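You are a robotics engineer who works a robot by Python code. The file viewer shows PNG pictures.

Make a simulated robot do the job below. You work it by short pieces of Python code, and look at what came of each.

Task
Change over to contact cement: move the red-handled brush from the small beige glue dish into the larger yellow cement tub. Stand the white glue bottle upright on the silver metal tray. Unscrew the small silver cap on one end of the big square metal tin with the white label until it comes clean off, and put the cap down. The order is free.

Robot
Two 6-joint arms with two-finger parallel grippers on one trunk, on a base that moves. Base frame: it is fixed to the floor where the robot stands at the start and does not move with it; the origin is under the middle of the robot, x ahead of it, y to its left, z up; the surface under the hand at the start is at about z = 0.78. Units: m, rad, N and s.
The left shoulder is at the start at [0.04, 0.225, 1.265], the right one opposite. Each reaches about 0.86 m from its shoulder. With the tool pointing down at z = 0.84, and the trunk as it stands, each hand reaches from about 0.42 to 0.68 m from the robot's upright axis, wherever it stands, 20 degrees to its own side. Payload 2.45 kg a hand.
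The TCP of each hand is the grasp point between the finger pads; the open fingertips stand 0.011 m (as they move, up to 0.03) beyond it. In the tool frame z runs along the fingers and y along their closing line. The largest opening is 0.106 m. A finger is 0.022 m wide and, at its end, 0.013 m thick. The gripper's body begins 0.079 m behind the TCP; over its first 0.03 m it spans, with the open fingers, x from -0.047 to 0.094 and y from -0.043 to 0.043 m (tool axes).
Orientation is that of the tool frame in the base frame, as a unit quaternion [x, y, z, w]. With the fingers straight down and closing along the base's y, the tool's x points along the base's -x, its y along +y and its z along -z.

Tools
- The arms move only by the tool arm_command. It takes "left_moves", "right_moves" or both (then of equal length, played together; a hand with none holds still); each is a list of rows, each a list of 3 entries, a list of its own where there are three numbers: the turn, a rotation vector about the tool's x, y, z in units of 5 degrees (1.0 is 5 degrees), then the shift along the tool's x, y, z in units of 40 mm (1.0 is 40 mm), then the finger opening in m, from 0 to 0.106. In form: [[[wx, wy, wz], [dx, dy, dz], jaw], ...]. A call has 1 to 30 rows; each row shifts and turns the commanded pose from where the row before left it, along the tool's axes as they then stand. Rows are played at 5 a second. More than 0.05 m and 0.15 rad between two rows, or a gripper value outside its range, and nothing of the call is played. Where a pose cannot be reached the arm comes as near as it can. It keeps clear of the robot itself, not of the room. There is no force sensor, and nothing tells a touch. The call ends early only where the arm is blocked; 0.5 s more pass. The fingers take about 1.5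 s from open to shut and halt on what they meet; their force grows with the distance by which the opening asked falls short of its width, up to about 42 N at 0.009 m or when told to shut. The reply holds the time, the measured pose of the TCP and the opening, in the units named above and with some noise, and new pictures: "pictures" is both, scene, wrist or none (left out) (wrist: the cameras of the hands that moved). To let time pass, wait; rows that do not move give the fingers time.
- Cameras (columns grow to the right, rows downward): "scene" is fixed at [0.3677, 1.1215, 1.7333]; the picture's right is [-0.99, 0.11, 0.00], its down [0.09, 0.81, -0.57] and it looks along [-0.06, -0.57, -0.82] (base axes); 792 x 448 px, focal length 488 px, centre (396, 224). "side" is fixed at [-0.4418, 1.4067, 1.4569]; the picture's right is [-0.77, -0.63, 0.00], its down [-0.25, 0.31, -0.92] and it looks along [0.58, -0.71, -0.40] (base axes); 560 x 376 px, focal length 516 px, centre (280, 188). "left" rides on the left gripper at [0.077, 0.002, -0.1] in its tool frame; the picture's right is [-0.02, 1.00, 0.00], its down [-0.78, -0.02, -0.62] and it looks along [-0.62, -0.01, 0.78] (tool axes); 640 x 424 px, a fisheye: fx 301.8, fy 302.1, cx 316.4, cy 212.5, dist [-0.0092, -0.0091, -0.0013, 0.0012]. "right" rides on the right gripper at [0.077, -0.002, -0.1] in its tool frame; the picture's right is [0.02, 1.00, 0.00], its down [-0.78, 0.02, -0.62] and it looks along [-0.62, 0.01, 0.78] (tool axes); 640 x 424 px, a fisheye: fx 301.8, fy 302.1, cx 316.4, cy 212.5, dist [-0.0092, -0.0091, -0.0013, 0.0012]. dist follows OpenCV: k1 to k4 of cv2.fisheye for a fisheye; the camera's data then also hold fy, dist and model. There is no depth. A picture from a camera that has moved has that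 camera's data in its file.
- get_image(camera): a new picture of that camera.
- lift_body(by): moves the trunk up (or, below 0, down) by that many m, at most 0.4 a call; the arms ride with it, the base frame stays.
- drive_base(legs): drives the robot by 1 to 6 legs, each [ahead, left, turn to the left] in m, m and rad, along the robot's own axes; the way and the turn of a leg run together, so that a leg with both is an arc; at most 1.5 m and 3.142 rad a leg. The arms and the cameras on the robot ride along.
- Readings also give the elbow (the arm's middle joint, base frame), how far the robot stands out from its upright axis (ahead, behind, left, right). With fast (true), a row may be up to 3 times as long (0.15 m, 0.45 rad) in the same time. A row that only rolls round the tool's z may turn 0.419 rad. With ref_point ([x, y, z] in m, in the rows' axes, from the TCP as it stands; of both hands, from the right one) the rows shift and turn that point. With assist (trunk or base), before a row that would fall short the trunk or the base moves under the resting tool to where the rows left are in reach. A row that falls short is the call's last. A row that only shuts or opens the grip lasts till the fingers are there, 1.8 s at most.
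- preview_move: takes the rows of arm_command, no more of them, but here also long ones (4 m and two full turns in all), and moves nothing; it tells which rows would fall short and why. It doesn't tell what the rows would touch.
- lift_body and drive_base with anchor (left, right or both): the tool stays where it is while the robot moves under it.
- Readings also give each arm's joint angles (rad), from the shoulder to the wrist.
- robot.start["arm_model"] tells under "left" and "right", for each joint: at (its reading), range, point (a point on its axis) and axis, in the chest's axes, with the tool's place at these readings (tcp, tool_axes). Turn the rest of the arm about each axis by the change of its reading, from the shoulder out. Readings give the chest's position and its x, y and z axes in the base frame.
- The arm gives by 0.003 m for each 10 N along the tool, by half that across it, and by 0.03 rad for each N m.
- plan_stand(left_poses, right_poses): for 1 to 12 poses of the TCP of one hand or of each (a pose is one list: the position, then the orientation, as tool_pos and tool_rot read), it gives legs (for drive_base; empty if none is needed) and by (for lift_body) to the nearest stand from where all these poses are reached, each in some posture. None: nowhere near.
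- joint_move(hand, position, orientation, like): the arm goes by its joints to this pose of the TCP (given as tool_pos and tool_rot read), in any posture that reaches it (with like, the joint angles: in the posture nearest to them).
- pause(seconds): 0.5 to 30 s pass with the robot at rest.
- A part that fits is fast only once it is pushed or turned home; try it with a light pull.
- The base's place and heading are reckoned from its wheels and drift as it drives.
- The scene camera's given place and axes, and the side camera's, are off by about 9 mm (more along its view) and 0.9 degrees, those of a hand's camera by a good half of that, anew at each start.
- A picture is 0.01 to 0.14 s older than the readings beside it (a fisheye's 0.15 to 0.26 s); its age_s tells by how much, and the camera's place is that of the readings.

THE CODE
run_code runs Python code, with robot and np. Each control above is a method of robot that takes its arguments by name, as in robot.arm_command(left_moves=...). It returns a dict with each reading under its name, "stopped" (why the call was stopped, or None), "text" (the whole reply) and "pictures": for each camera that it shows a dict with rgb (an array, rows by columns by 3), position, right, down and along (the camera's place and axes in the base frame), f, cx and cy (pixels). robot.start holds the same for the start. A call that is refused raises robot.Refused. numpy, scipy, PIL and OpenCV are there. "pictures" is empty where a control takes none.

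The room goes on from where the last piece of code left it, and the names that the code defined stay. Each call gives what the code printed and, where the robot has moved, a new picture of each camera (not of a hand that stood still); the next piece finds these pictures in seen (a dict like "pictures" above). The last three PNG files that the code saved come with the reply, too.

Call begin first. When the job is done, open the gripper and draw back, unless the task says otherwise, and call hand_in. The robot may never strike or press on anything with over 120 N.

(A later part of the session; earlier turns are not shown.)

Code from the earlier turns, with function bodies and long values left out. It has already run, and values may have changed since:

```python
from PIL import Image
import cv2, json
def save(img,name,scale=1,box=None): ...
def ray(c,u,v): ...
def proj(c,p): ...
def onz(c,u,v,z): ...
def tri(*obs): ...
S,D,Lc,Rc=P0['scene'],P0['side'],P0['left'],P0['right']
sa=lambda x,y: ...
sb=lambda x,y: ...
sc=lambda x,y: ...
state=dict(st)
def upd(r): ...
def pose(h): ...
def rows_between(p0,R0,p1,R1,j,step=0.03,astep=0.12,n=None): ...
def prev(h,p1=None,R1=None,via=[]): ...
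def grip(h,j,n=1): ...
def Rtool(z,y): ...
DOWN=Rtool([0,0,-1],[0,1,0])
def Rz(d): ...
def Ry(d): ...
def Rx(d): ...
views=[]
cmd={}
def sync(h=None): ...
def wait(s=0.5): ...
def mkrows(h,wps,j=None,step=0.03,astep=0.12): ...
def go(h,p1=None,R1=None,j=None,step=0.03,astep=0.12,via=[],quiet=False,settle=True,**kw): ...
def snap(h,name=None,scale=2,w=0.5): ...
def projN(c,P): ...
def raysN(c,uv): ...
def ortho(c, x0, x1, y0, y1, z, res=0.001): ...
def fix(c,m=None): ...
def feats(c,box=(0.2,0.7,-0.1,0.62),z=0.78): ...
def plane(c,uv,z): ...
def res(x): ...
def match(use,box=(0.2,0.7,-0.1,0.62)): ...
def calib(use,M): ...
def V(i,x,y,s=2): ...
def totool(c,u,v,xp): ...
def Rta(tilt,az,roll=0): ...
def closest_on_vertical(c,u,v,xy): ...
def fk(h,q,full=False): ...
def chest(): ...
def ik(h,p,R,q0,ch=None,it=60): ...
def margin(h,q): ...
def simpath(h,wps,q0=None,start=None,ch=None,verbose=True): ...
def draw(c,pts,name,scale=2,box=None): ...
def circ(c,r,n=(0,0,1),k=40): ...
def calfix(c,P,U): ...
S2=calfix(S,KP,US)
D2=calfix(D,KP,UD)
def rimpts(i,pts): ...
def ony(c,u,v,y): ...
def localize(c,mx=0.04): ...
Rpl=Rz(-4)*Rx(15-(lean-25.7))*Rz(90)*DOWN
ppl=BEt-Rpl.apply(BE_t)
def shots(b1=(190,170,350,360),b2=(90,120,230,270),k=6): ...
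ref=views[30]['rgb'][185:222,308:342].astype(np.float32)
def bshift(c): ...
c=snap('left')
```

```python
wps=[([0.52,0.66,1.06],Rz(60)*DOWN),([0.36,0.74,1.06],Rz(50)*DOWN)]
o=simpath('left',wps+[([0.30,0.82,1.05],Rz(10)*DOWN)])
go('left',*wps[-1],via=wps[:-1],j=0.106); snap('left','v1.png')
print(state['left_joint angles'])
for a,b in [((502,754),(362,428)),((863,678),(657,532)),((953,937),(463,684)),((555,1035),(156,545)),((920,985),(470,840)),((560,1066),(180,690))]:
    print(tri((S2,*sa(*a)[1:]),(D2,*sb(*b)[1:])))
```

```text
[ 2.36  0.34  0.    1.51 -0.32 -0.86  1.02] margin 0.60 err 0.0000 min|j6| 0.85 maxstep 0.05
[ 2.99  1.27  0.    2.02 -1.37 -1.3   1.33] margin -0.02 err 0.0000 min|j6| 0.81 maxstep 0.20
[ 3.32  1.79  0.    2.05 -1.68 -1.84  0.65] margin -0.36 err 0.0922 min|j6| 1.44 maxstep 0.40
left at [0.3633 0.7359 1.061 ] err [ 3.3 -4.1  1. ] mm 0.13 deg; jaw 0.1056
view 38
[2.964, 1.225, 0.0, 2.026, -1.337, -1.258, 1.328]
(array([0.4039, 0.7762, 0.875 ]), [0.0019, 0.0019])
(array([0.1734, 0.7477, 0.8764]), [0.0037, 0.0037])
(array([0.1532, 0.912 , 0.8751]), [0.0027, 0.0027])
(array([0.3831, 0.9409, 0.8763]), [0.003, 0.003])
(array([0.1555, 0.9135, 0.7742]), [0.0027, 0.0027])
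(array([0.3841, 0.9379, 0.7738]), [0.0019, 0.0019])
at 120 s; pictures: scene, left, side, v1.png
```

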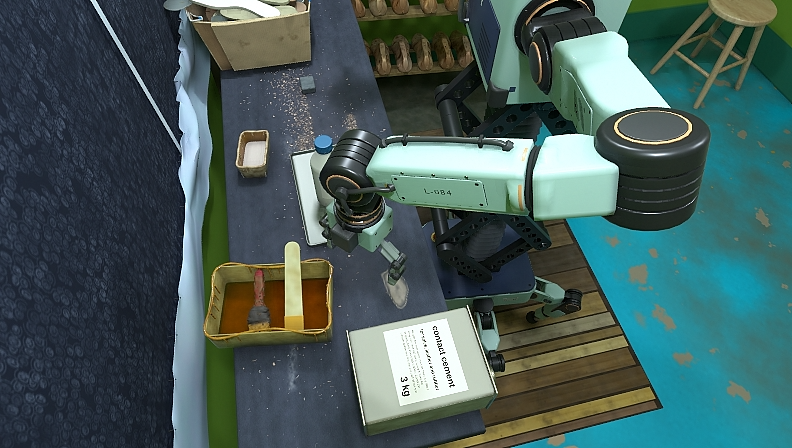

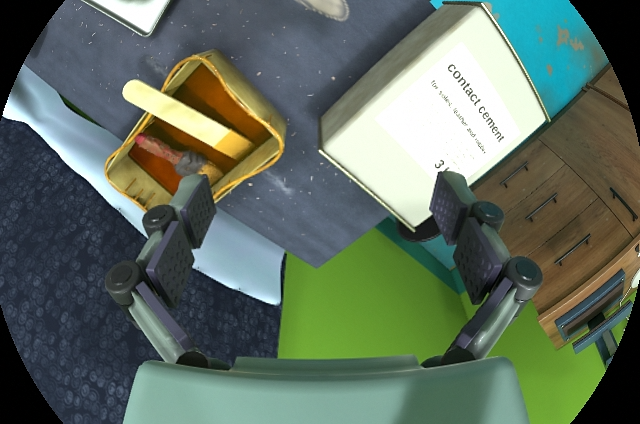

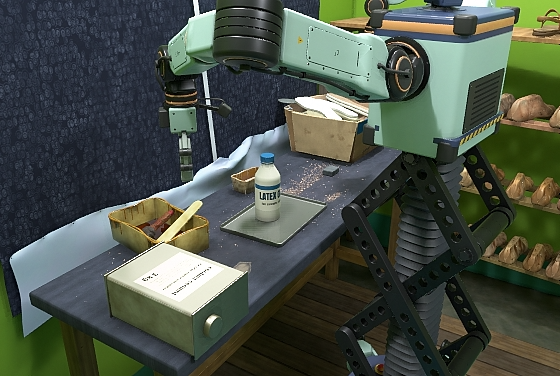

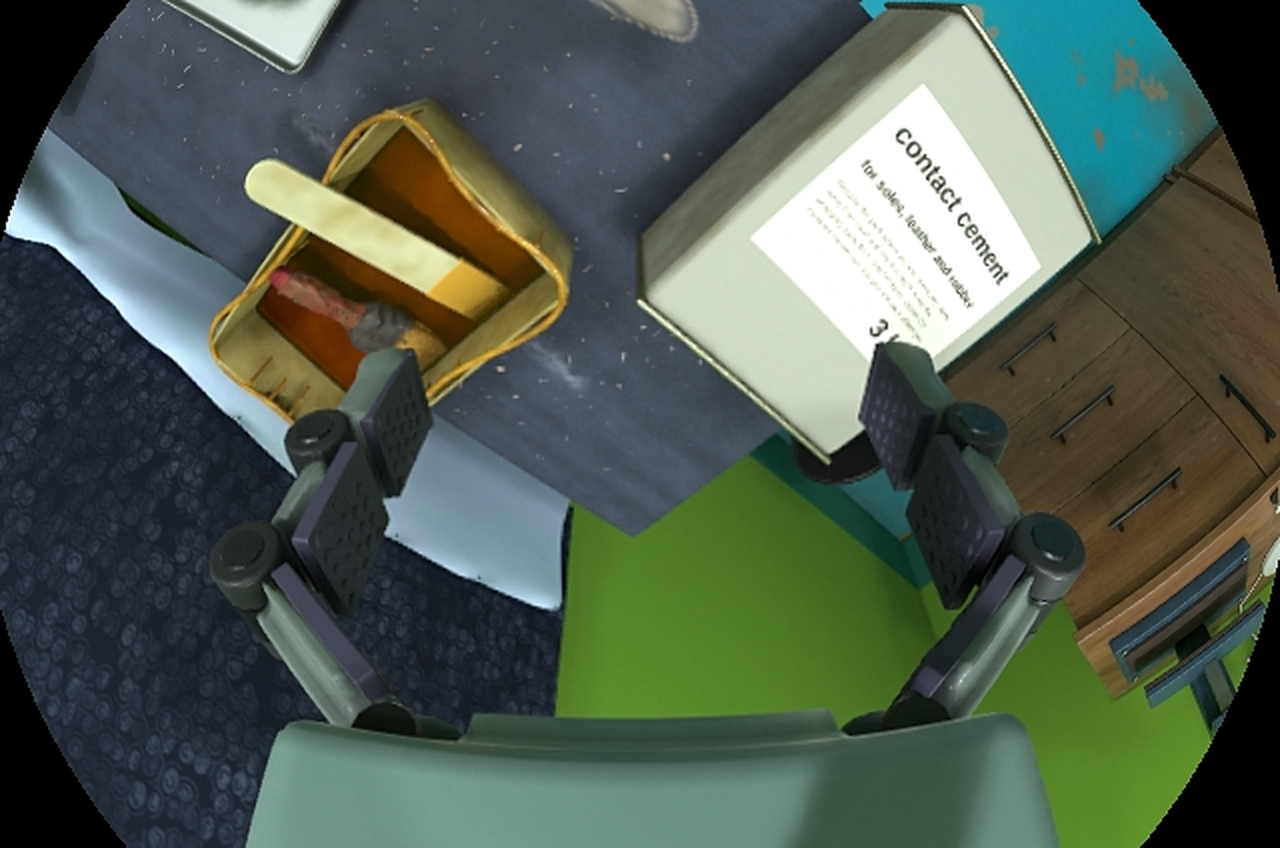

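```python
ax=np.array([np.cos(np.radians(7.05)),np.sin(np.radians(7.05)),0]); sd=np.array([-ax[1],ax[0],0])
E0=np.array([0.1633,0.830,0.829])
def onplane(c,u,v,p,n):
    o,d=ray(c,u,v); return o+d*((p-o)@n)/(d@n)
for off in (0.012,0.018,0.024): print(off,onplane(D2,*sb(546,726)[1:],E0-off*ax,ax))
CAP=np.array([0.14,0.868,0.829])
Rc0=Rta(90,7.05)
print(Rc0.as_matrix())
res_=[]
tipR=E0+0.10*ax-0.05*sd+[0,0,0.049]
for psi in (7,17,27,37):
  for back in (0.40,0.46,0.52,0.58):
    for lat in (0.17,0.21,0.25,0.30):
      for zc in (1.265,1.18,1.10):
        Rb_=Rz(psi).as_matrix(); b=CAP-Rb_@[back,lat,0]; ch=(np.array([b[0],b[1],zc]),Rb_)
        ql,e=ik('left',CAP,Rc0,[1.4,0,0,1.8,0,1.5,0],ch,30)
        if e>1e-3: continue
        ql2,e=ik('left',CAP-0.08*ax,Rc0,ql,ch,30)
        ml=min(margin('left',ql)[:5].min(),margin('left',ql2)[:5].min(),abs(ql[5])-0.2)
        if e>1e-3 or ml<0.12: continue
        best=None
        for tilt,az in [(30,70),(45,70),(45,50),(60,60),(45,90)]:
            R=Rta(tilt,az); p=tipR-0.03*R.apply([0,0,1])+[0,0,0.008]
            for q0 in ([2,0,0,1.2,1,-0.8,-1],[2,0,0,1.2,-1,0.8,1],[2,0,0,1.2,1,0.8,-1]):
                qr,e=ik('right',p,R,q0,ch,30)
                m=min(margin('right',qr).min(),abs(qr[5])-0.15,qr[3]-0.45)
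                if e<1e-3 and (best is None or m>best[0]): best=(m,tilt,az,qr)
        if best: res_.append((min(ml,best[0]),psi,back,lat,zc,b[:2],ql,best))
res_.sort(key=lambda r:-r[0])
for r in res_[:14]: print(round(r[0],2),r[1:5],r[5],np.round(r[6],2),r[7][1:3],np.round(r[7][3],2))
```

```text
0.012 [0.1476 0.8595 0.8217]
0.018 [0.1408 0.8655 0.8288]
0.024 [0.134  0.8716 0.8359]
[[-0.     -0.1227  0.9924]
 [-0.      0.9924  0.1227]
 [-1.      0.     -0.    ]]
0.18 (27, 0.58, 0.17, 1.265) [-0.2996  0.4532] [ 1.28  0.04  0.    1.27 -0.39  1.56  0.02] (45, 90) [ 1.71 -0.22  0.    1.01  1.39 -0.61 -2.04]
0.16 (27, 0.58, 0.17, 1.18) [-0.2996  0.4532] [ 1.56  0.06  0.    1.61 -0.4   1.62 -0.02] (45, 90) [ 1.94 -0.24  0.    1.18  1.37 -0.66 -1.96]
0.15 (7, 0.58, 0.17, 1.265) [-0.415   0.6286] [ 1.28 -0.13  0.    1.3   0.12  1.59 -0.03] (60, 60) [ 1.57 -0.25  0.    0.89  1.94 -0.62 -2.4 ]
0.15 (27, 0.58, 0.17, 1.1) [-0.2996  0.4532] [ 1.8   0.07  0.    1.85 -0.42  1.61 -0.04] (45, 90) [ 2.13 -0.25  0.    1.25  1.28 -0.72 -1.81]
0.13 (37, 0.58, 0.17, 1.265) [-0.2209  0.3832] [ 1.27  0.11  0.    1.19 -0.63  1.53  0.07] (45, 90) [ 1.83 -0.27  0.    1.3   1.86 -0.53 -2.36]
0.12 (17, 0.58, 0.21, 1.18) [-0.3533  0.4976] [ 1.56  0.07  0.    1.64 -0.24  1.66 -0.02] (45, 90) [ 1.72 -0.27  0.    0.69  1.02 -0.83 -1.64]
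0.12 (17, 0.58, 0.17, 1.265) [-0.365   0.5359] [ 1.28 -0.04  0.    1.31 -0.14  1.59 -0.01] (45, 70) [ 1.71 -0.28  0.    0.99  1.51 -0.47 -1.97]
0.12 (17, 0.58, 0.21, 1.1) [-0.3533  0.4976] [ 1.8   0.09  0.    1.89 -0.26  1.65 -0.04] (45, 90) [ 1.91 -0.28  0.    0.81  1.02 -0.89 -1.58]
0.11 (27, 0.58, 0.21, 1.265) [-0.2814  0.4176] [ 1.28  0.13  0.    1.25 -0.47  1.57  0.05] (45, 90) [ 1.68 -0.29  0.    0.93  1.36 -0.58 -1.94]
0.1 (37, 0.58, 0.17, 1.18) [-0.2209  0.3832] [ 1.55  0.15  0.    1.55 -0.67  1.57  0.01] (45, 90) [ 2.06 -0.3   0.    1.44  1.76 -0.57 -2.19]
0.09 (7, 0.58, 0.21, 1.265) [-0.4101  0.5889] [ 1.29 -0.03  0.    1.32  0.03  1.6  -0.01] (60, 60) [ 1.53 -0.31  0.    0.79  1.93 -0.55 -2.33]
0.08 (27, 0.58, 0.21, 1.18) [-0.2814  0.4176] [ 1.55  0.17  0.    1.6  -0.52  1.61 -0.02] (45, 90) [ 1.92 -0.32  0.    1.11  1.37 -0.63 -1.88]
0.08 (37, 0.58, 0.17, 1.1) [-0.2209  0.3832] [ 1.8   0.19  0.    1.79 -0.71  1.54 -0.03] (45, 90) [ 2.26 -0.32  0.    1.51  1.59 -0.61 -1.96]
0.07 (27, 0.58, 0.21, 1.1) [-0.2814  0.4176] [ 1.8   0.22  0.    1.84 -0.56  1.58 -0.06] (45, 90) [ 2.11 -0.33  0.    1.19  1.3  -0.7  -1.74]
at 120 s; pictures: none, as the robot has not moved
```

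```python
res_=[]
for psi in (7,15,23,30):
  for back in (0.54,0.60,0.65):
    for lat in (0.06,0.10,0.14):
      for zc in (1.265,1.2):
        Rb_=Rz(psi).as_matrix(); b=CAP-Rb_@[back,lat,0]; ch=(np.array([b[0],b[1],zc]),Rb_)
        ql,e=ik('left',CAP,Rc0,[1.4,0,0,1.4,0,1.5,0],ch,30)
        if e>1e-3: continue
        ql2,e=ik('left',CAP-0.08*ax,Rc0,ql,ch,30)
        ml=min(margin('left',ql)[:5].min(),margin('left',ql2)[:5].min(),abs(ql[5])-0.2)
        if e>1e-3 or ml<0.12: continue
        best=None
        for tilt,az in [(20,70),(30,90),(45,70),(45,90),(60,70),(55,85)]:
            R=Rta(tilt,az); p=tipR-0.03*R.apply([0,0,1])+[0,0,0.008]
            for q0 in ([2,0,0,1.2,1,-0.8,-1],[2,0,0,1.2,-1,0.8,1]):
                qr,e=ik('right',p,R,q0,ch,30)
                m=min(margin('right',qr).min(),abs(qr[5])-0.2,qr[3]-0.5)
                if e<1e-3 and (best is None or m>best[0]): best=(m,tilt,az,qr)
        if best: res_.append((min(ml,best[0]),psi,back,lat,zc,b[:2],ql,best))
res_.sort(key=lambda r:-r[0])
for r in res_[:14]: print(round(r[0],2),r[1:5],r[5],np.round(r[6],2),r[7][1:3],np.round(r[7][3],2))
```

```text
0.31 (30, 0.65, 0.1, 1.2) [-0.3729  0.4564] [ 1.45 -0.09  0.    1.25 -0.32  1.37  0.05] (55, 85) [ 1.75 -0.06  0.    0.97  1.51 -0.71 -2.11]
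0.3 (30, 0.6, 0.1, 1.265) [-0.3296  0.4814] [ 1.27 -0.08  0.    1.17 -0.32  1.47  0.01] (55, 85) [ 1.7  -0.06  0.    1.15  1.77 -0.72 -2.45]
0.29 (30, 0.65, 0.1, 1.265) [-0.3729  0.4564] [ 1.21 -0.07  0.    0.92 -0.34  1.29  0.07] (60, 70) [ 1.64 -0.11  0.    1.06  2.18 -0.63 -2.59]
0.28 (23, 0.65, 0.1, 1.265) [-0.4193  0.522 ] [ 1.22 -0.12  0.    0.95 -0.17  1.3   0.  ] (60, 70) [ 1.54 -0.09  0.    0.81  1.82 -0.64 -2.31]
0.27 (30, 0.65, 0.14, 1.2) [-0.3529  0.4218] [ 1.45 -0.    0.    1.26 -0.41  1.39  0.08] (55, 85) [ 1.74 -0.13  0.    0.94  1.54 -0.67 -2.08]
0.26 (23, 0.6, 0.1, 1.265) [-0.3732  0.5415] [ 1.27 -0.14  0.    1.19 -0.15  1.48 -0.03] (55, 85) [ 1.6  -0.05  0.    0.89  1.49 -0.78 -2.22]
0.26 (30, 0.6, 0.14, 1.265) [-0.3096  0.4468] [ 1.27 -0.    0.    1.18 -0.4   1.49  0.04] (55, 85) [ 1.7  -0.14  0.    1.12  1.83 -0.68 -2.44]
0.26 (23, 0.6, 0.14, 1.265) [-0.3576  0.5047] [ 1.27 -0.05  0.    1.21 -0.23  1.5  -0.  ] (55, 85) [ 1.59 -0.12  0.    0.86  1.52 -0.74 -2.19]
0.25 (23, 0.65, 0.1, 1.2) [-0.4193  0.522 ] [ 1.45 -0.15  0.    1.27 -0.13  1.39  0.01] (60, 70) [ 1.74 -0.1   0.    1.02  1.84 -0.65 -2.31]
0.25 (30, 0.65, 0.06, 1.265) [-0.3929  0.491 ] [ 1.19 -0.15  0.    0.88 -0.28  1.25  0.03] (60, 70) [ 1.65 -0.04  0.    1.08  2.1  -0.67 -2.58]
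0.25 (30, 0.6, 0.1, 1.2) [-0.3296  0.4814] [ 1.49 -0.1   0.    1.45 -0.3   1.53  0.  ] (55, 85) [ 1.89 -0.07  0.    1.3   1.74 -0.72 -2.4 ]
0.25 (23, 0.65, 0.14, 1.265) [-0.4036  0.4852] [ 1.23 -0.05  0.    0.98 -0.24  1.33  0.04] (60, 70) [ 1.52 -0.16  0.    0.77  1.85 -0.58 -2.28]
0.24 (30, 0.6, 0.14, 1.2) [-0.3096  0.4468] [ 1.49 -0.    0.    1.46 -0.4   1.55  0.01] (55, 85) [ 1.88 -0.16  0.    1.27  1.82 -0.69 -2.39]
0.24 (15, 0.6, 0.14, 1.265) [-0.4033  0.5775] [ 1.27 -0.12  0.    1.22 -0.02  1.52 -0.03] (60, 70) [ 1.56 -0.15  0.    0.87  1.79 -0.7  -2.34]
at 120 s; pictures: none, as the robot has not moved
```

```python
go('left',[0.42,0.66,1.10],Rz(10)*DOWN)
r=upd(robot.drive_base(legs=[[-0.32,0.0,0.0],[0,0.175,0],[0,0,0.53]])); print(r['text']); wait(0.5); sync()
```

```text
left at [0.4232 0.6561 1.1017] err [ 3.2 -3.9  1.7] mm 0.16 deg; jaw 0.1056
time_s: 133.7
left_tool_pos: [-0.1346, 1.0067, 1.1]
left_tool_rot: [-0.354, 0.935, 0.0, 0.0]
left_gripper_width: 0.1056
left_joint angles: [2.71, 0.513, 0.0, 1.923, -0.639, -0.841, 0.407]
left_elbow: [-0.3697, 0.9117, 1.5089]
right_tool_pos: [0.1771, 0.3833, 1.1254]
right_tool_rot: [-0.268, 0.963, 0.001, -0.002]
right_gripper_width: 0.1058
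right_joint angles: [2.941, 0.707, 0.0, 2.107, -0.867, -0.984, 0.408]
right_elbow: [-0.004, 0.1749, 1.5011]
trunk travel left (down, up): [-0.377, 0.128]
robot x, y, heading: [-0.3288, 0.4864, 0.54]
stands out: [0.487, 0.33, 0.452, 0.515]
chest position: [-0.3276, 0.486, 1.2646]
chest axes: [[0.8561, 0.5167, -0.0023], [-0.5167, 0.8561, 0.0013], [0.0026, 0.0, 1.0]]
at 134 s; pictures: scene, right, left, side
```

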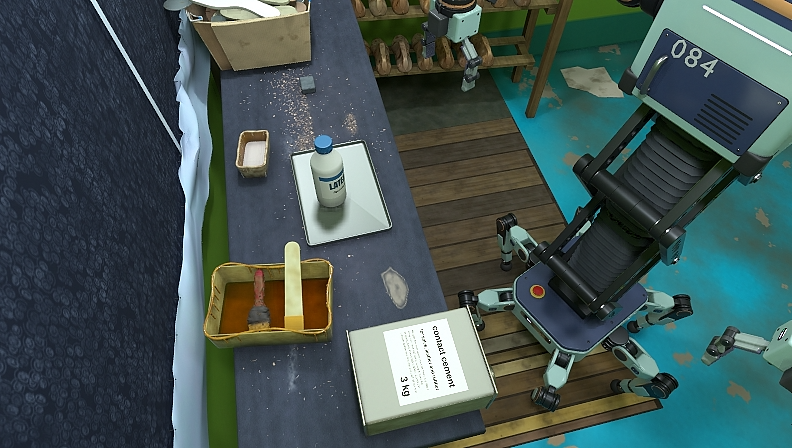

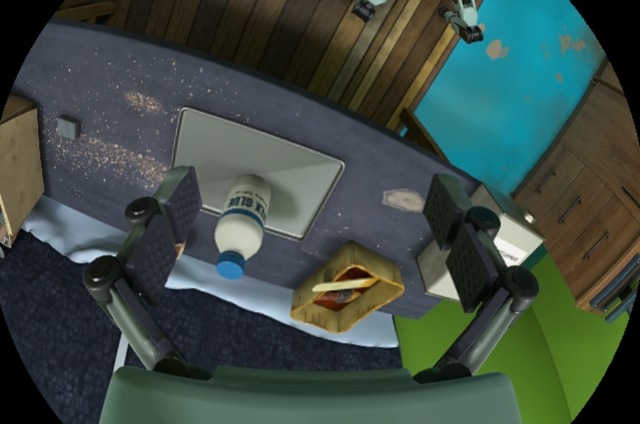

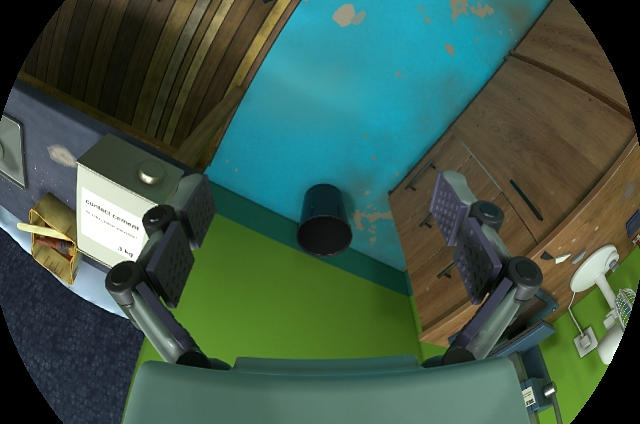

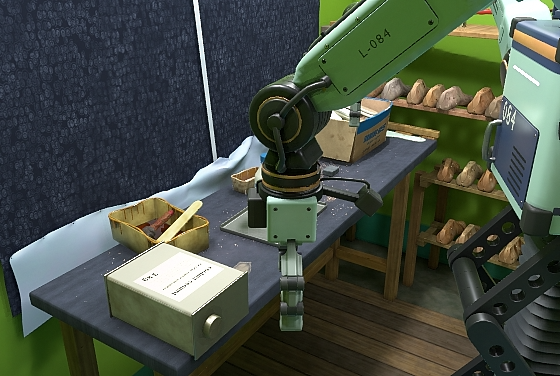

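```python
wps=[([0.10,0.88,1.03],Rta(0,20))]
o=simpath('left',wps+[([0.06,0.86,0.94],Rta(0,10))])
go('left',*wps[-1]); snap('left','v1.png')
go('left',[0.07,0.86,0.93],Rta(0,10)); snap('left','v2.png')
s1=robot.get_image(camera='scene')['pictures']['scene']
save(np.hstack([S['rgb'][280:448,330:520],s1['rgb'][280:448,330:520]]),'s.png',4)
```

```text
[ 2.2  -0.26  0.    1.32  0.2  -0.88 -0.11] margin 0.14 err 0.0000 min|j6| 0.72 maxstep 0.08
[ 2.11 -0.29  0.    1.5   0.25 -0.61 -0.33] margin 0.11 err 0.0000 min|j6| 0.61 maxstep 0.05
left at [0.1013 0.8775 1.0266] err [ 1.3 -2.5 -3.4] mm 0.41 deg; jaw 0.1056
view 39
left at [0.0698 0.8611 0.9283] err [-0.2  1.1 -1.7] mm 0.39 deg; jaw 0.1056
view 40
at 139 s; pictures: scene, left, side, v1.png, v2.png, s.png
```

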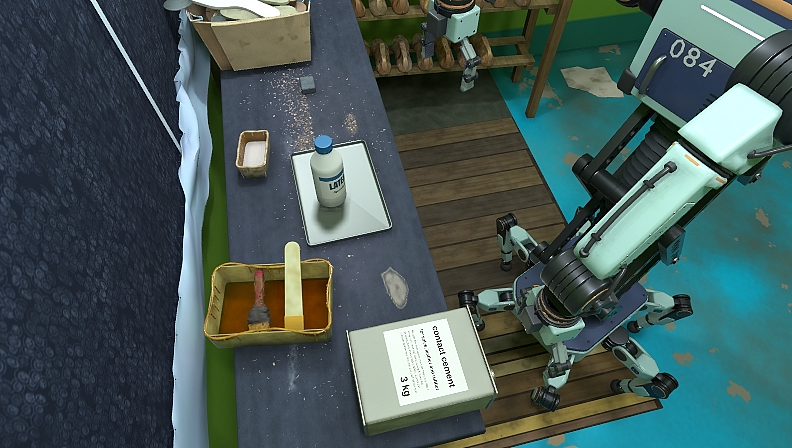

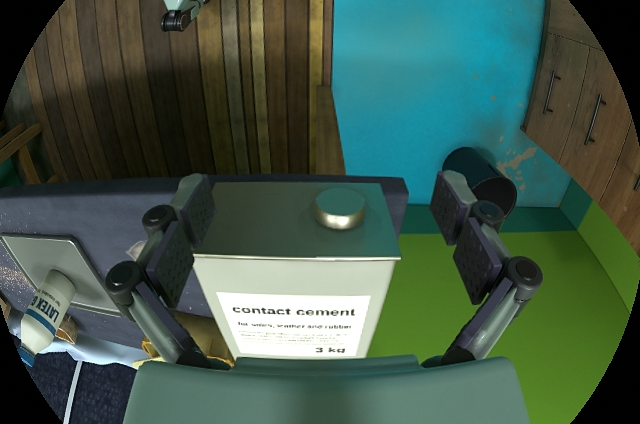

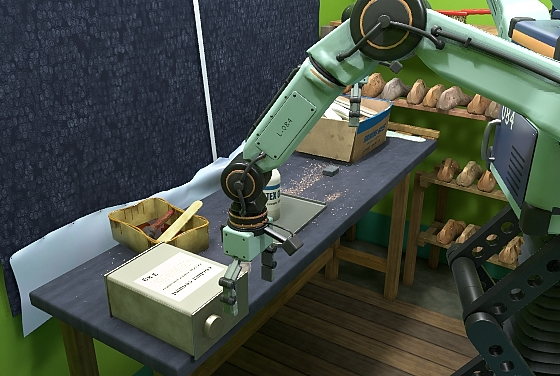

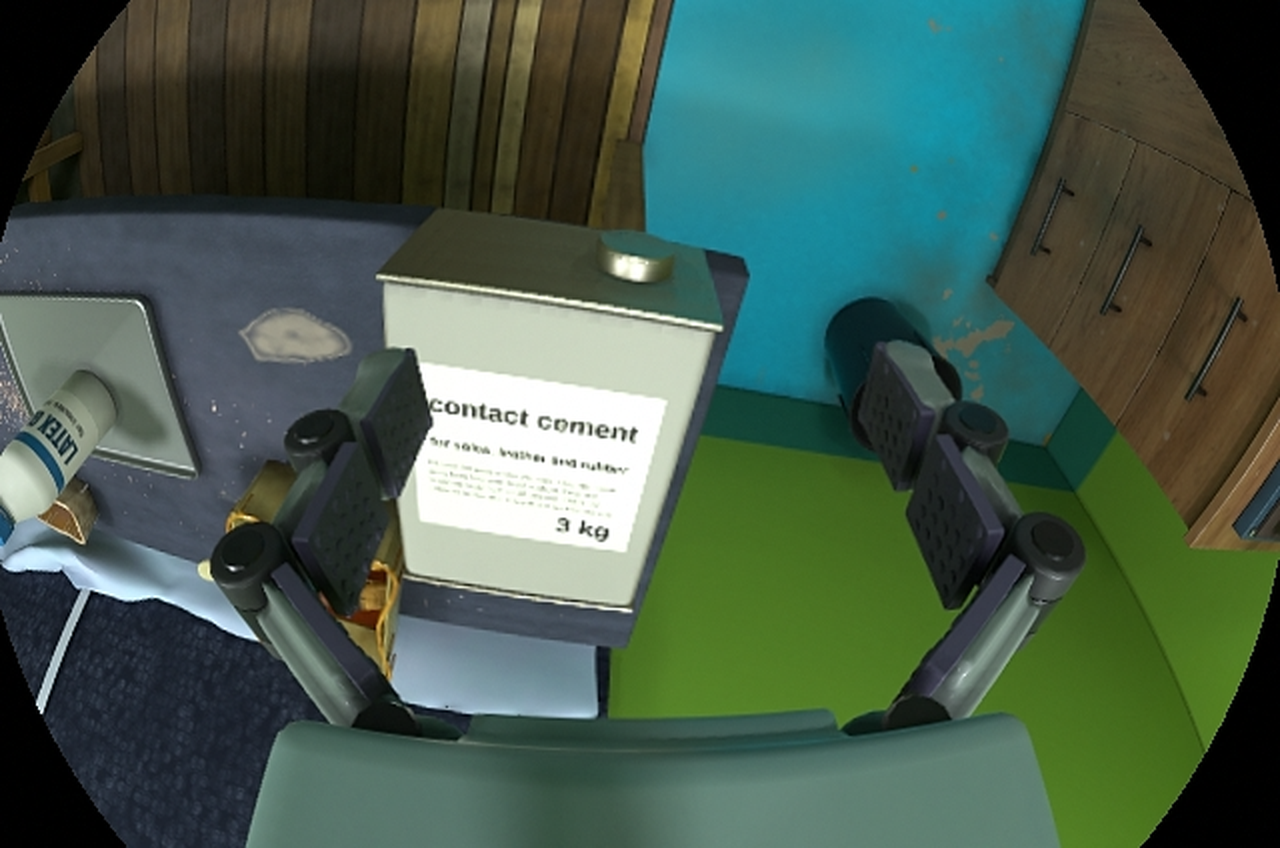

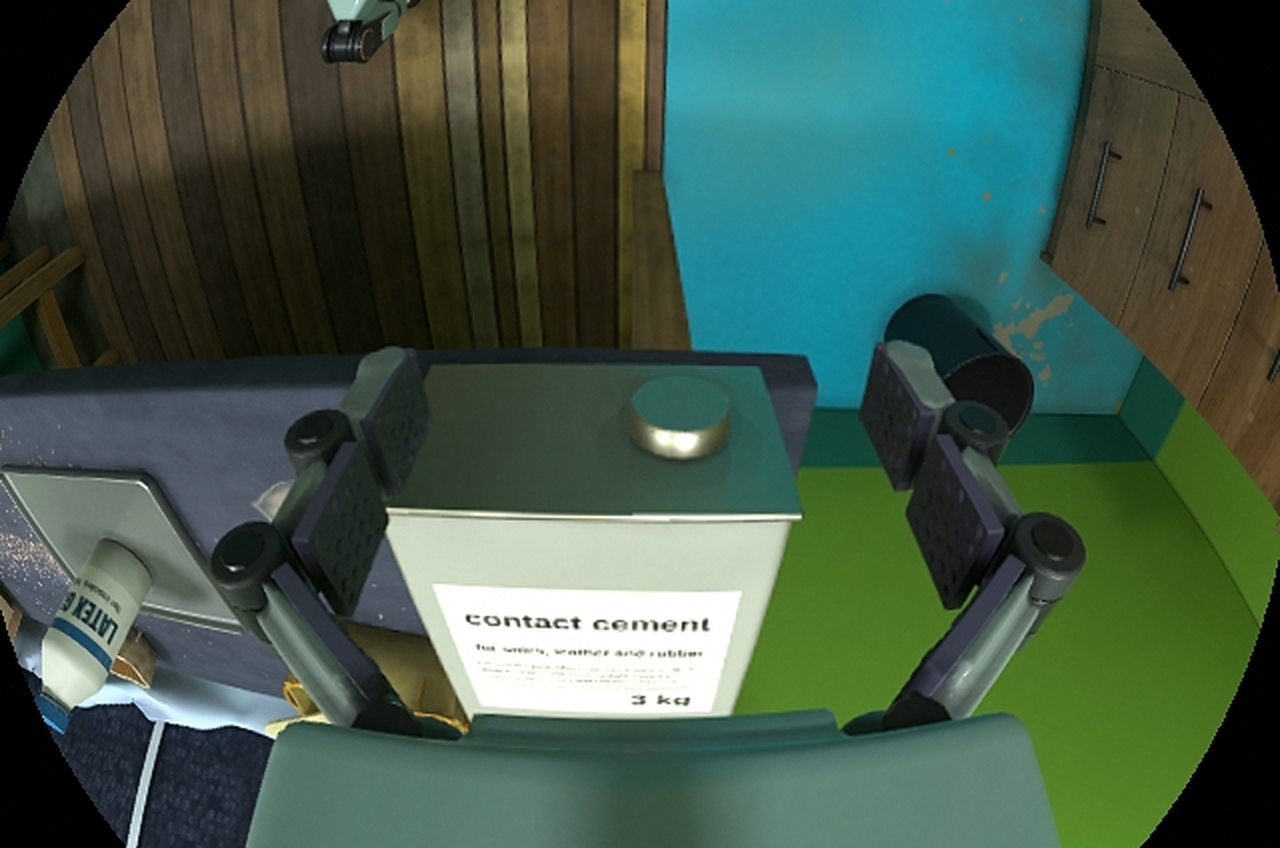

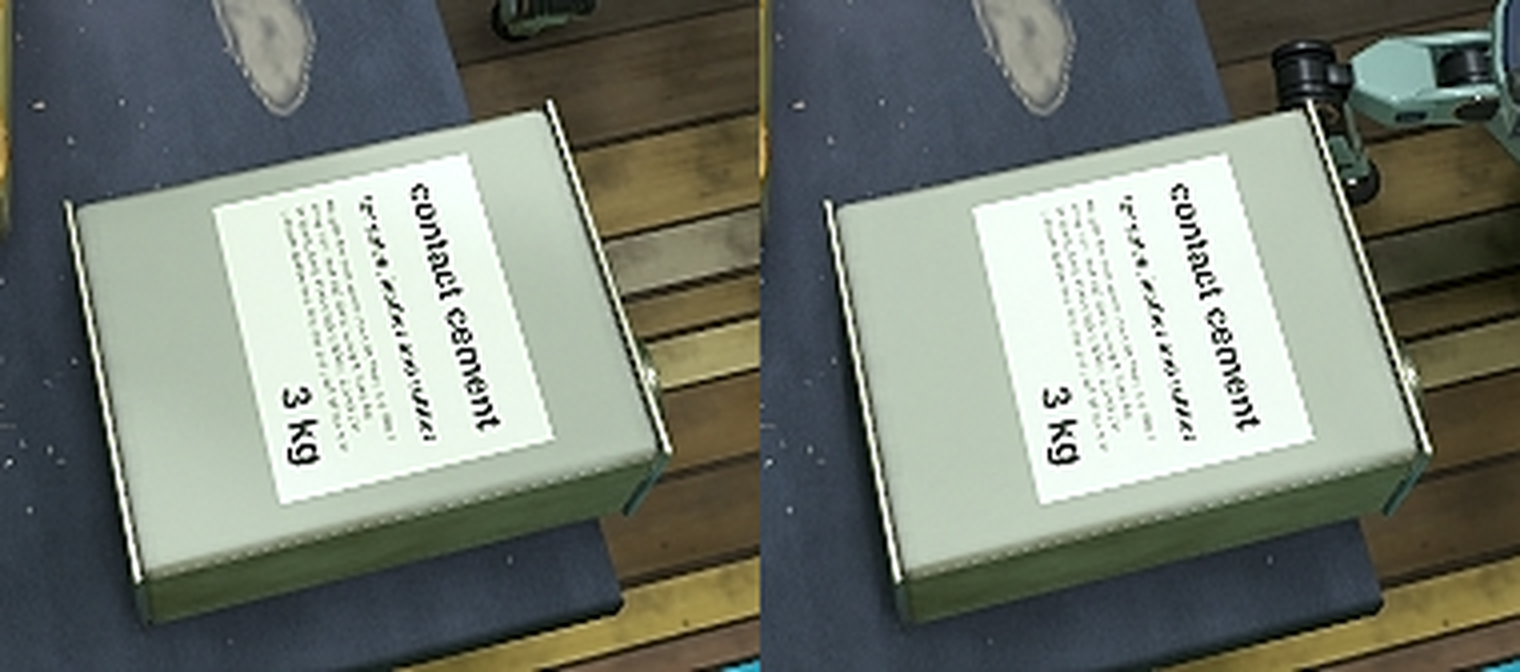

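```python
A_,e=tri(V(39,378,276),V(40,384,509)); print('top -y',A_,e)
B_,e=tri(V(39,722,327),V(40,801,517)); print('top +y',B_,e)
print('bot +y',tri(V(39,704,252),V(40,759,367)),'bot -y',tri(V(39,441,208),V(40,432,366)))
print('cap face',tri(V(39,637,244),V(40,680,403)))
for uv in [(378,276),(722,327),(632,610),(405,578)]: print(onz(*V(39,*uv),0.876))
p0=np.array([0.0,0.86,1.02])
q,e=ik('left',p0,Rc0,[1.6,0,0,1.9,-0.3,1.5,0]); print(q,e)
o=simpath('left',[([0.02,0.86,0.835],Rc0),([0.14,0.87,0.83],Rc0)],q0=q,start=(p0,Rc0)); qh=q
```

```text
top -y [0.1699 0.7704 0.8787] [0.003, 0.003]
top +y [0.1428 0.9326 0.8834] [0.0004, 0.0004]
bot +y (array([0.148 , 0.9368, 0.7705]), [0.0006, 0.0006]) bot -y (array([0.1642, 0.7699, 0.7843]), [0.0011, 0.0011])
cap face (array([0.1356, 0.8877, 0.8308]), [0.0003, 0.0003])
[0.171  0.7665 0.876 ]
[0.1461 0.9354 0.876 ]
[0.3812 0.9691 0.876 ]
[0.4087 0.8006 0.876 ]
[ 1.8518  0.0782  0.      2.2105 -0.5213  1.8753 -0.1952] 2.2431314151582133e-08
[ 1.3   0.01  0.    1.55 -0.44  1.8  -0.11] margin 0.12 err 0.0000 min|j6| 1.80 maxstep 0.07
[ 1.27 -0.11  0.    1.16 -0.32  1.46  0.  ] margin 0.24 err 0.0000 min|j6| 1.46 maxstep 0.06
at 139 s; pictures: none, as the robot has not moved
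```

```python
AZ=8.2; ax=np.array([np.cos(np.radians(AZ)),np.sin(np.radians(AZ)),0]); sd=np.array([-ax[1],ax[0],0]); Rc0=Rta(90,AZ)
CAP=np.array([0.134,0.888,0.830])
go('left',[0.02,0.87,1.04],Rta(10,15))
r=upd(robot.joint_move(hand='left',position=[0.0,0.87,1.02],orientation=list(map(float,Rc0.as_quat())),like=list(map(float,qh)))); print(r['stopped'],state['left_joint angles'],pose('left')[0])
wait(0.5); sync('left')
go('left',CAP-0.10*ax,Rc0,via=[(CAP-0.12*ax+[0,0,0.05],Rc0)]); snap('left','v1.png')
go('left',CAP-0.07*ax,Rc0*Rz(90),astep=0.14); snap('left','v2.png'); print(state['left_joint angles'])
go('left',CAP-0.07*ax,Rc0*Rz(160),astep=0.14); snap('left','v3.png'); print(state['left_joint angles'])
```

```text
left at [0.0305 0.8658 1.0121] err [ 10.5  -4.2 -27.9] mm 2.85 deg; jaw 0.1056
None [1.854, 0.099, 0.0, 2.199, -0.515, 1.861, -0.195] [0.0009 0.8701 1.0194]
left at [0.0328 0.8755 0.8298] err [-2.2  1.8 -0.2] mm 0.45 deg; jaw 0.1056
view 41
left at [0.063  0.8767 0.8308] err [-1.7 -1.3  0.8] mm 0.44 deg; jaw 0.1056
view 42
[1.295, -0.019, 0.0, 1.405, -0.391, 1.67, -1.614]
left at [0.0638 0.8764 0.8298] err [-0.9 -1.6 -0.2] mm 0.31 deg; jaw 0.1056
view 43
[1.293, -0.023, 0.0, 1.401, -0.386, 1.67, -2.836]
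at 154 s; pictures: scene, left, side, v1.png, v2.png, v3.png
```

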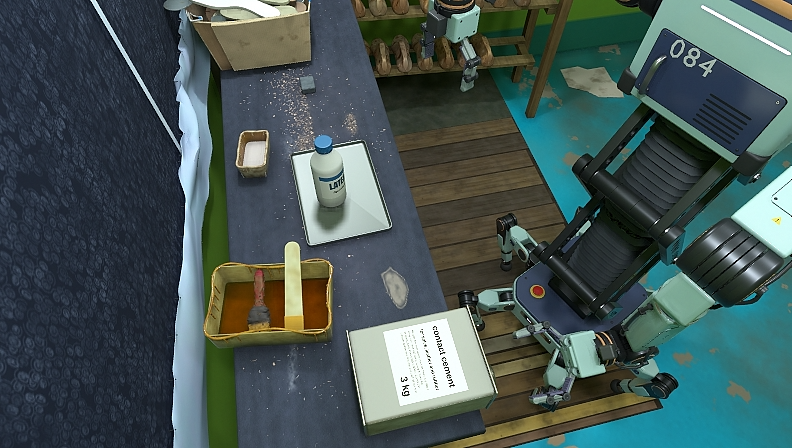

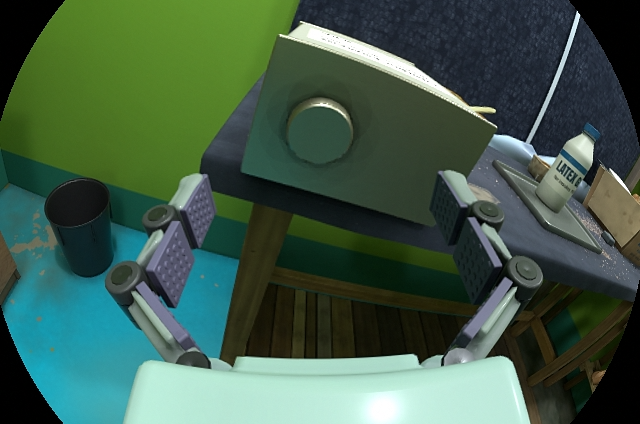

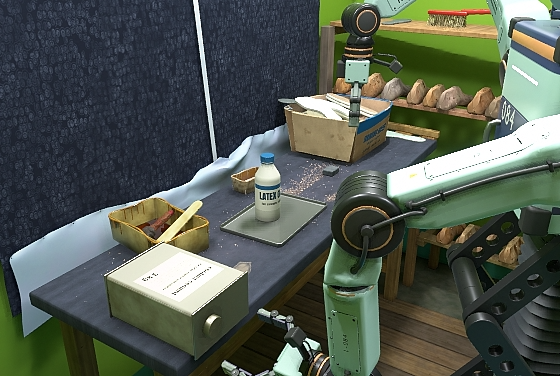

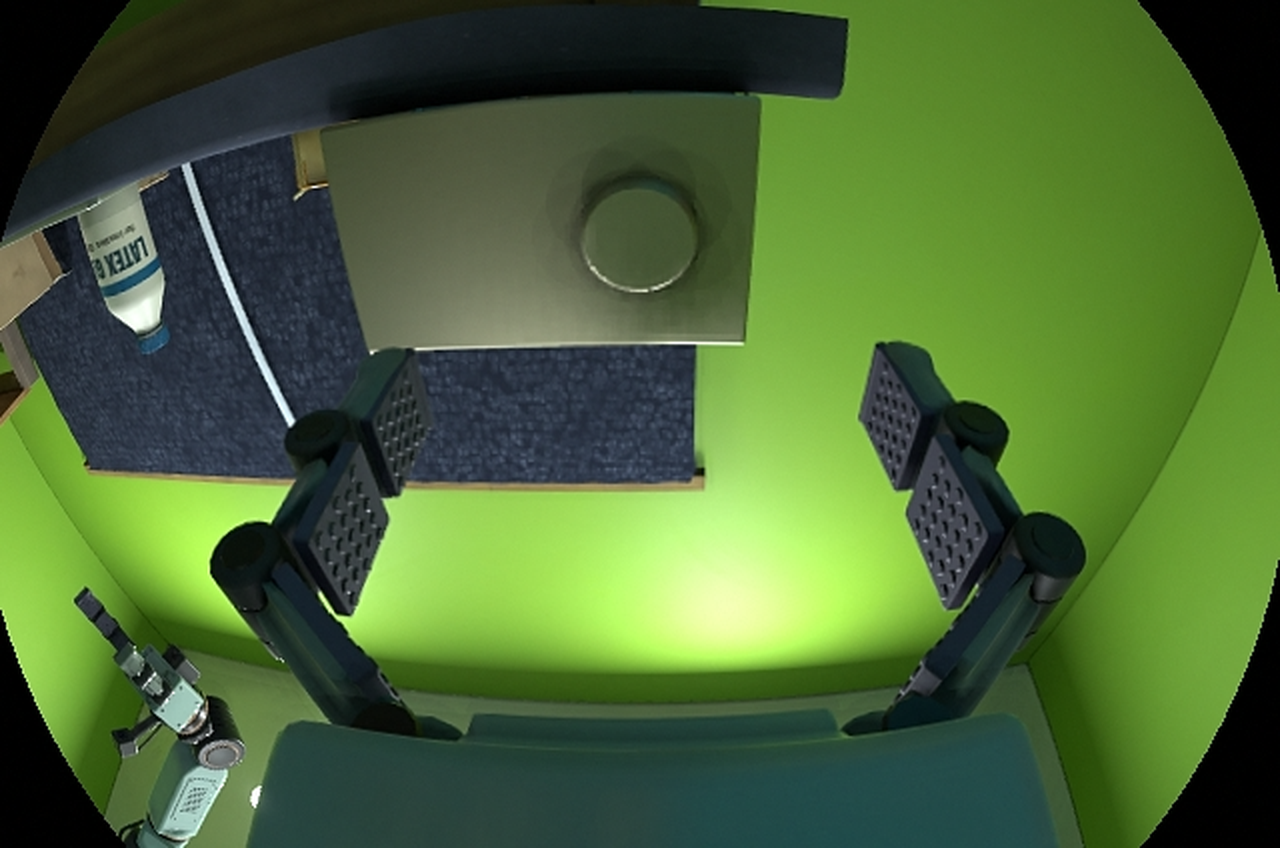

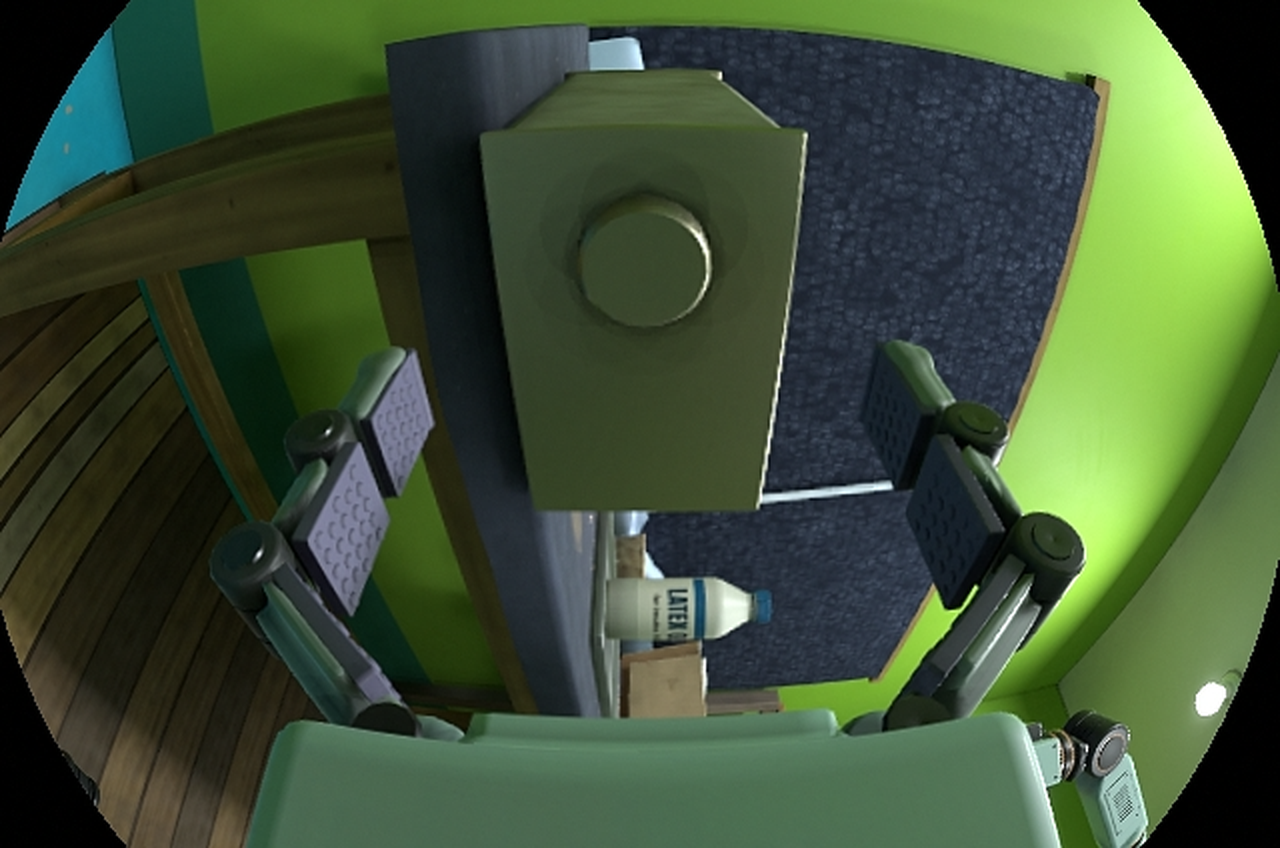

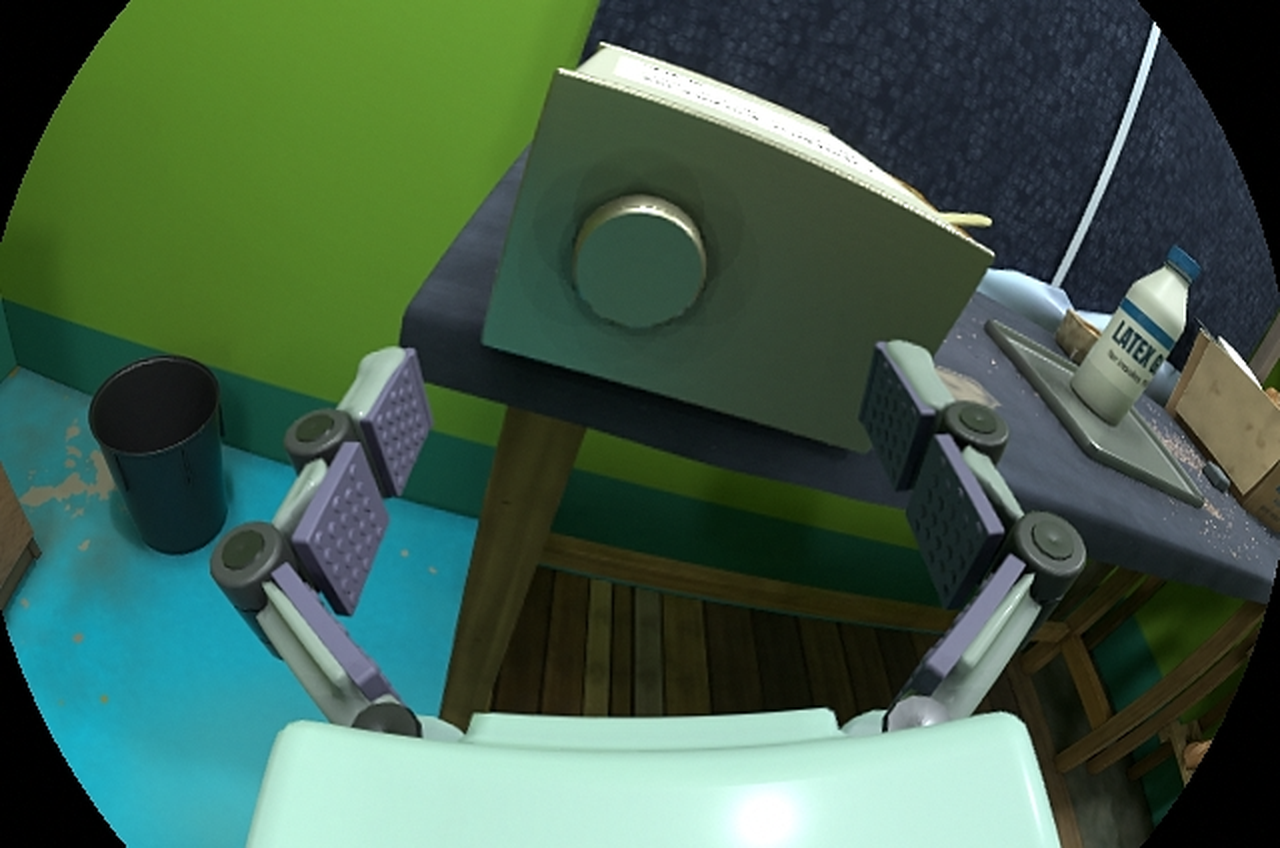

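```python
C1,e=tri(V(41,745,343),V(42,807,131),V(43,559,70),V(40,801,517),V(39,722,327)); print(C1,e)
C2,e=tri(V(41,761,97),V(42,481,134),V(43,483,343),V(40,759,367)); print(C2,e)
C3,e=tri(V(41,321,131),V(42,532,510),V(43,866,453),V(40,432,366)); print(C3,e)
C4,e=tri(V(41,369,353),V(42,759,509),V(43,994,255),V(39,378,276)); print(C4,e)
Cs=np.array([C1,C2,C3,C4]); u,s_,vt=np.linalg.svd(Cs-Cs.mean(0)); n=vt[2]*np.sign(vt[2][0]); print('normal',n,np.degrees(np.arctan2(n[1],n[0])),np.degrees(np.arcsin(n[2])))
CF,e=tri(V(41,639,238),V(42,645,266),V(43,640,268),V(40,680,403),V(39,637,244)); print('cap face',CF,e,'stands out',(Cs.mean(0)-CF)@ax)
ims=[]
for i in (39,40,41,42,43):
    c=views[i]; u0,v0=proj(fix(c),CF); 
    draw(c,np.r_[circ(CF,0.0205,ax,24),circ(CF+0.016*ax,0.0205,ax,24)],'t.png',5,(int(u0)-45,int(v0)-45,int(u0)+45,int(v0)+45)); ims.append(np.array(Image.open('t.png')))
Image.fromarray(np.vstack([np.hstack(ims[:3]),np.hstack(ims[2:])])).save('t.png')
```

```text
[0.1435 0.9343 0.8821] [0.0008, 0.001, 0.0007, 0.0015, 0.0009]
[0.1435 0.9345 0.7789] [0.0005, 0.0008, 0.0007, 0.0011]
[0.1676 0.7685 0.7791] [0.0015, 0.0019, 0.0007, 0.0013]
[0.1669 0.7689 0.8829] [0.0007, 0.0003, 0.0008, 0.0003]
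normal [0.9899 0.1417 0.003 ] 8.14794720864284 0.16993839101941594
cap face [0.1363 0.889  0.8304] [0.0003, 0.0014, 0.0013, 0.0014, 0.0011] stands out 0.013593337612617386
at 154 s; pictures: t.png
```

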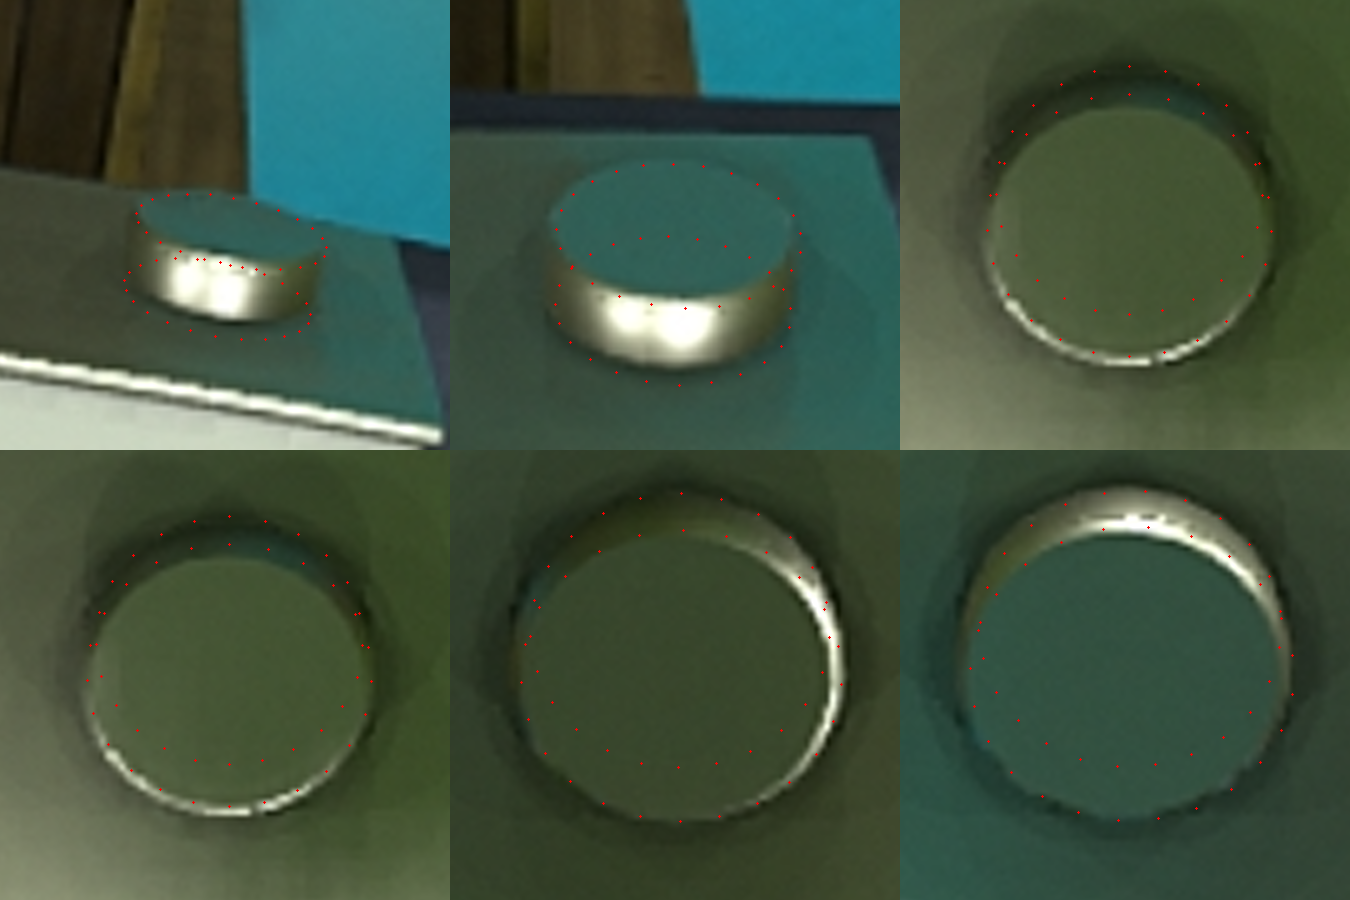

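```python
CF=np.array([0.1355,0.8889,0.8305])
Rh=Rta(52,85); cont=C4+0.11*ax+0.04*sd; cont[2]=0.880
ph=cont-Rh.apply([0.011,0,0.028]); print(cont,ph)
p0=ph+[-0.03,-0.08,0.2]
for q0 in ([2,0,0,1.4,-1.3,0.7,0.7],[2,0,0,1.4,1.8,-0.7,-2.4]):
    q,e=ik('right',p0,Rh,q0); print(q,e)
    o=simpath('right',[(ph+[0,0,0.05],Rh),(ph,Rh)],q0=q,start=(p0,Rh))
q,e=ik('right',p0,Rh,[2,0,0,1.4,-1.3,0.7,0.7])
grip('right',0.004)
r=upd(robot.joint_move(hand='right',position=list(map(float,p0)),orientation=list(map(float,Rh.as_quat())),like=list(map(float,q)))); print(r['stopped'],state['right_joint angles'],pose('right')[0])
wait(0.5); sync('right')
go('right',ph+[0,0,0.03],Rh,via=[(ph+[0,0,0.1],Rh)],step=0.02); c=snap('right','v1.png')
print(pose('left')[0],cmd['left'][0],state['chest position'])
```

```text
[0.2701 0.8242 0.88  ] [0.2687 0.809  0.9059]
[ 2.3406 -0.0016  0.      1.6767 -1.5907  0.6903  0.8977] 5.295900170418486e-06
[ 1.83 -0.11  0.    1.15 -1.5   0.65  0.91] margin 0.29 err 0.0000 min|j6| 0.65 maxstep 0.07
[ 1.68 -0.1   0.    1.03 -1.49  0.64  0.88] margin 0.29 err 0.0000 min|j6| 0.64 maxstep 0.05
[ 2.3406 -0.0014  0.      1.6768  1.5507 -0.6902 -2.244 ] 4.724390270219586e-06
[ 1.83 -0.11  0.    1.15  1.64 -0.65 -2.23] margin 0.29 err 0.0000 min|j6| 0.65 maxstep 0.07
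[ 1.68 -0.1   0.    1.03  1.65 -0.64 -2.26] margin 0.29 err 0.0000 min|j6| 0.64 maxstep 0.05
jaw 0.004 None
None [2.342, -0.005, 0.0, 1.679, -1.583, 0.688, 0.89] [0.2379 0.7289 1.1057]
right at [0.2694 0.8079 0.9385] err [ 0.7 -1.1  2.6] mm 0.42 deg; jaw 0.004
view 44
[0.064  0.8769 0.8298] [0.0647 0.878  0.83  ] [-0.3302, 0.4866, 1.2642]
at 162 s; pictures: scene, right, side, v1.png
```

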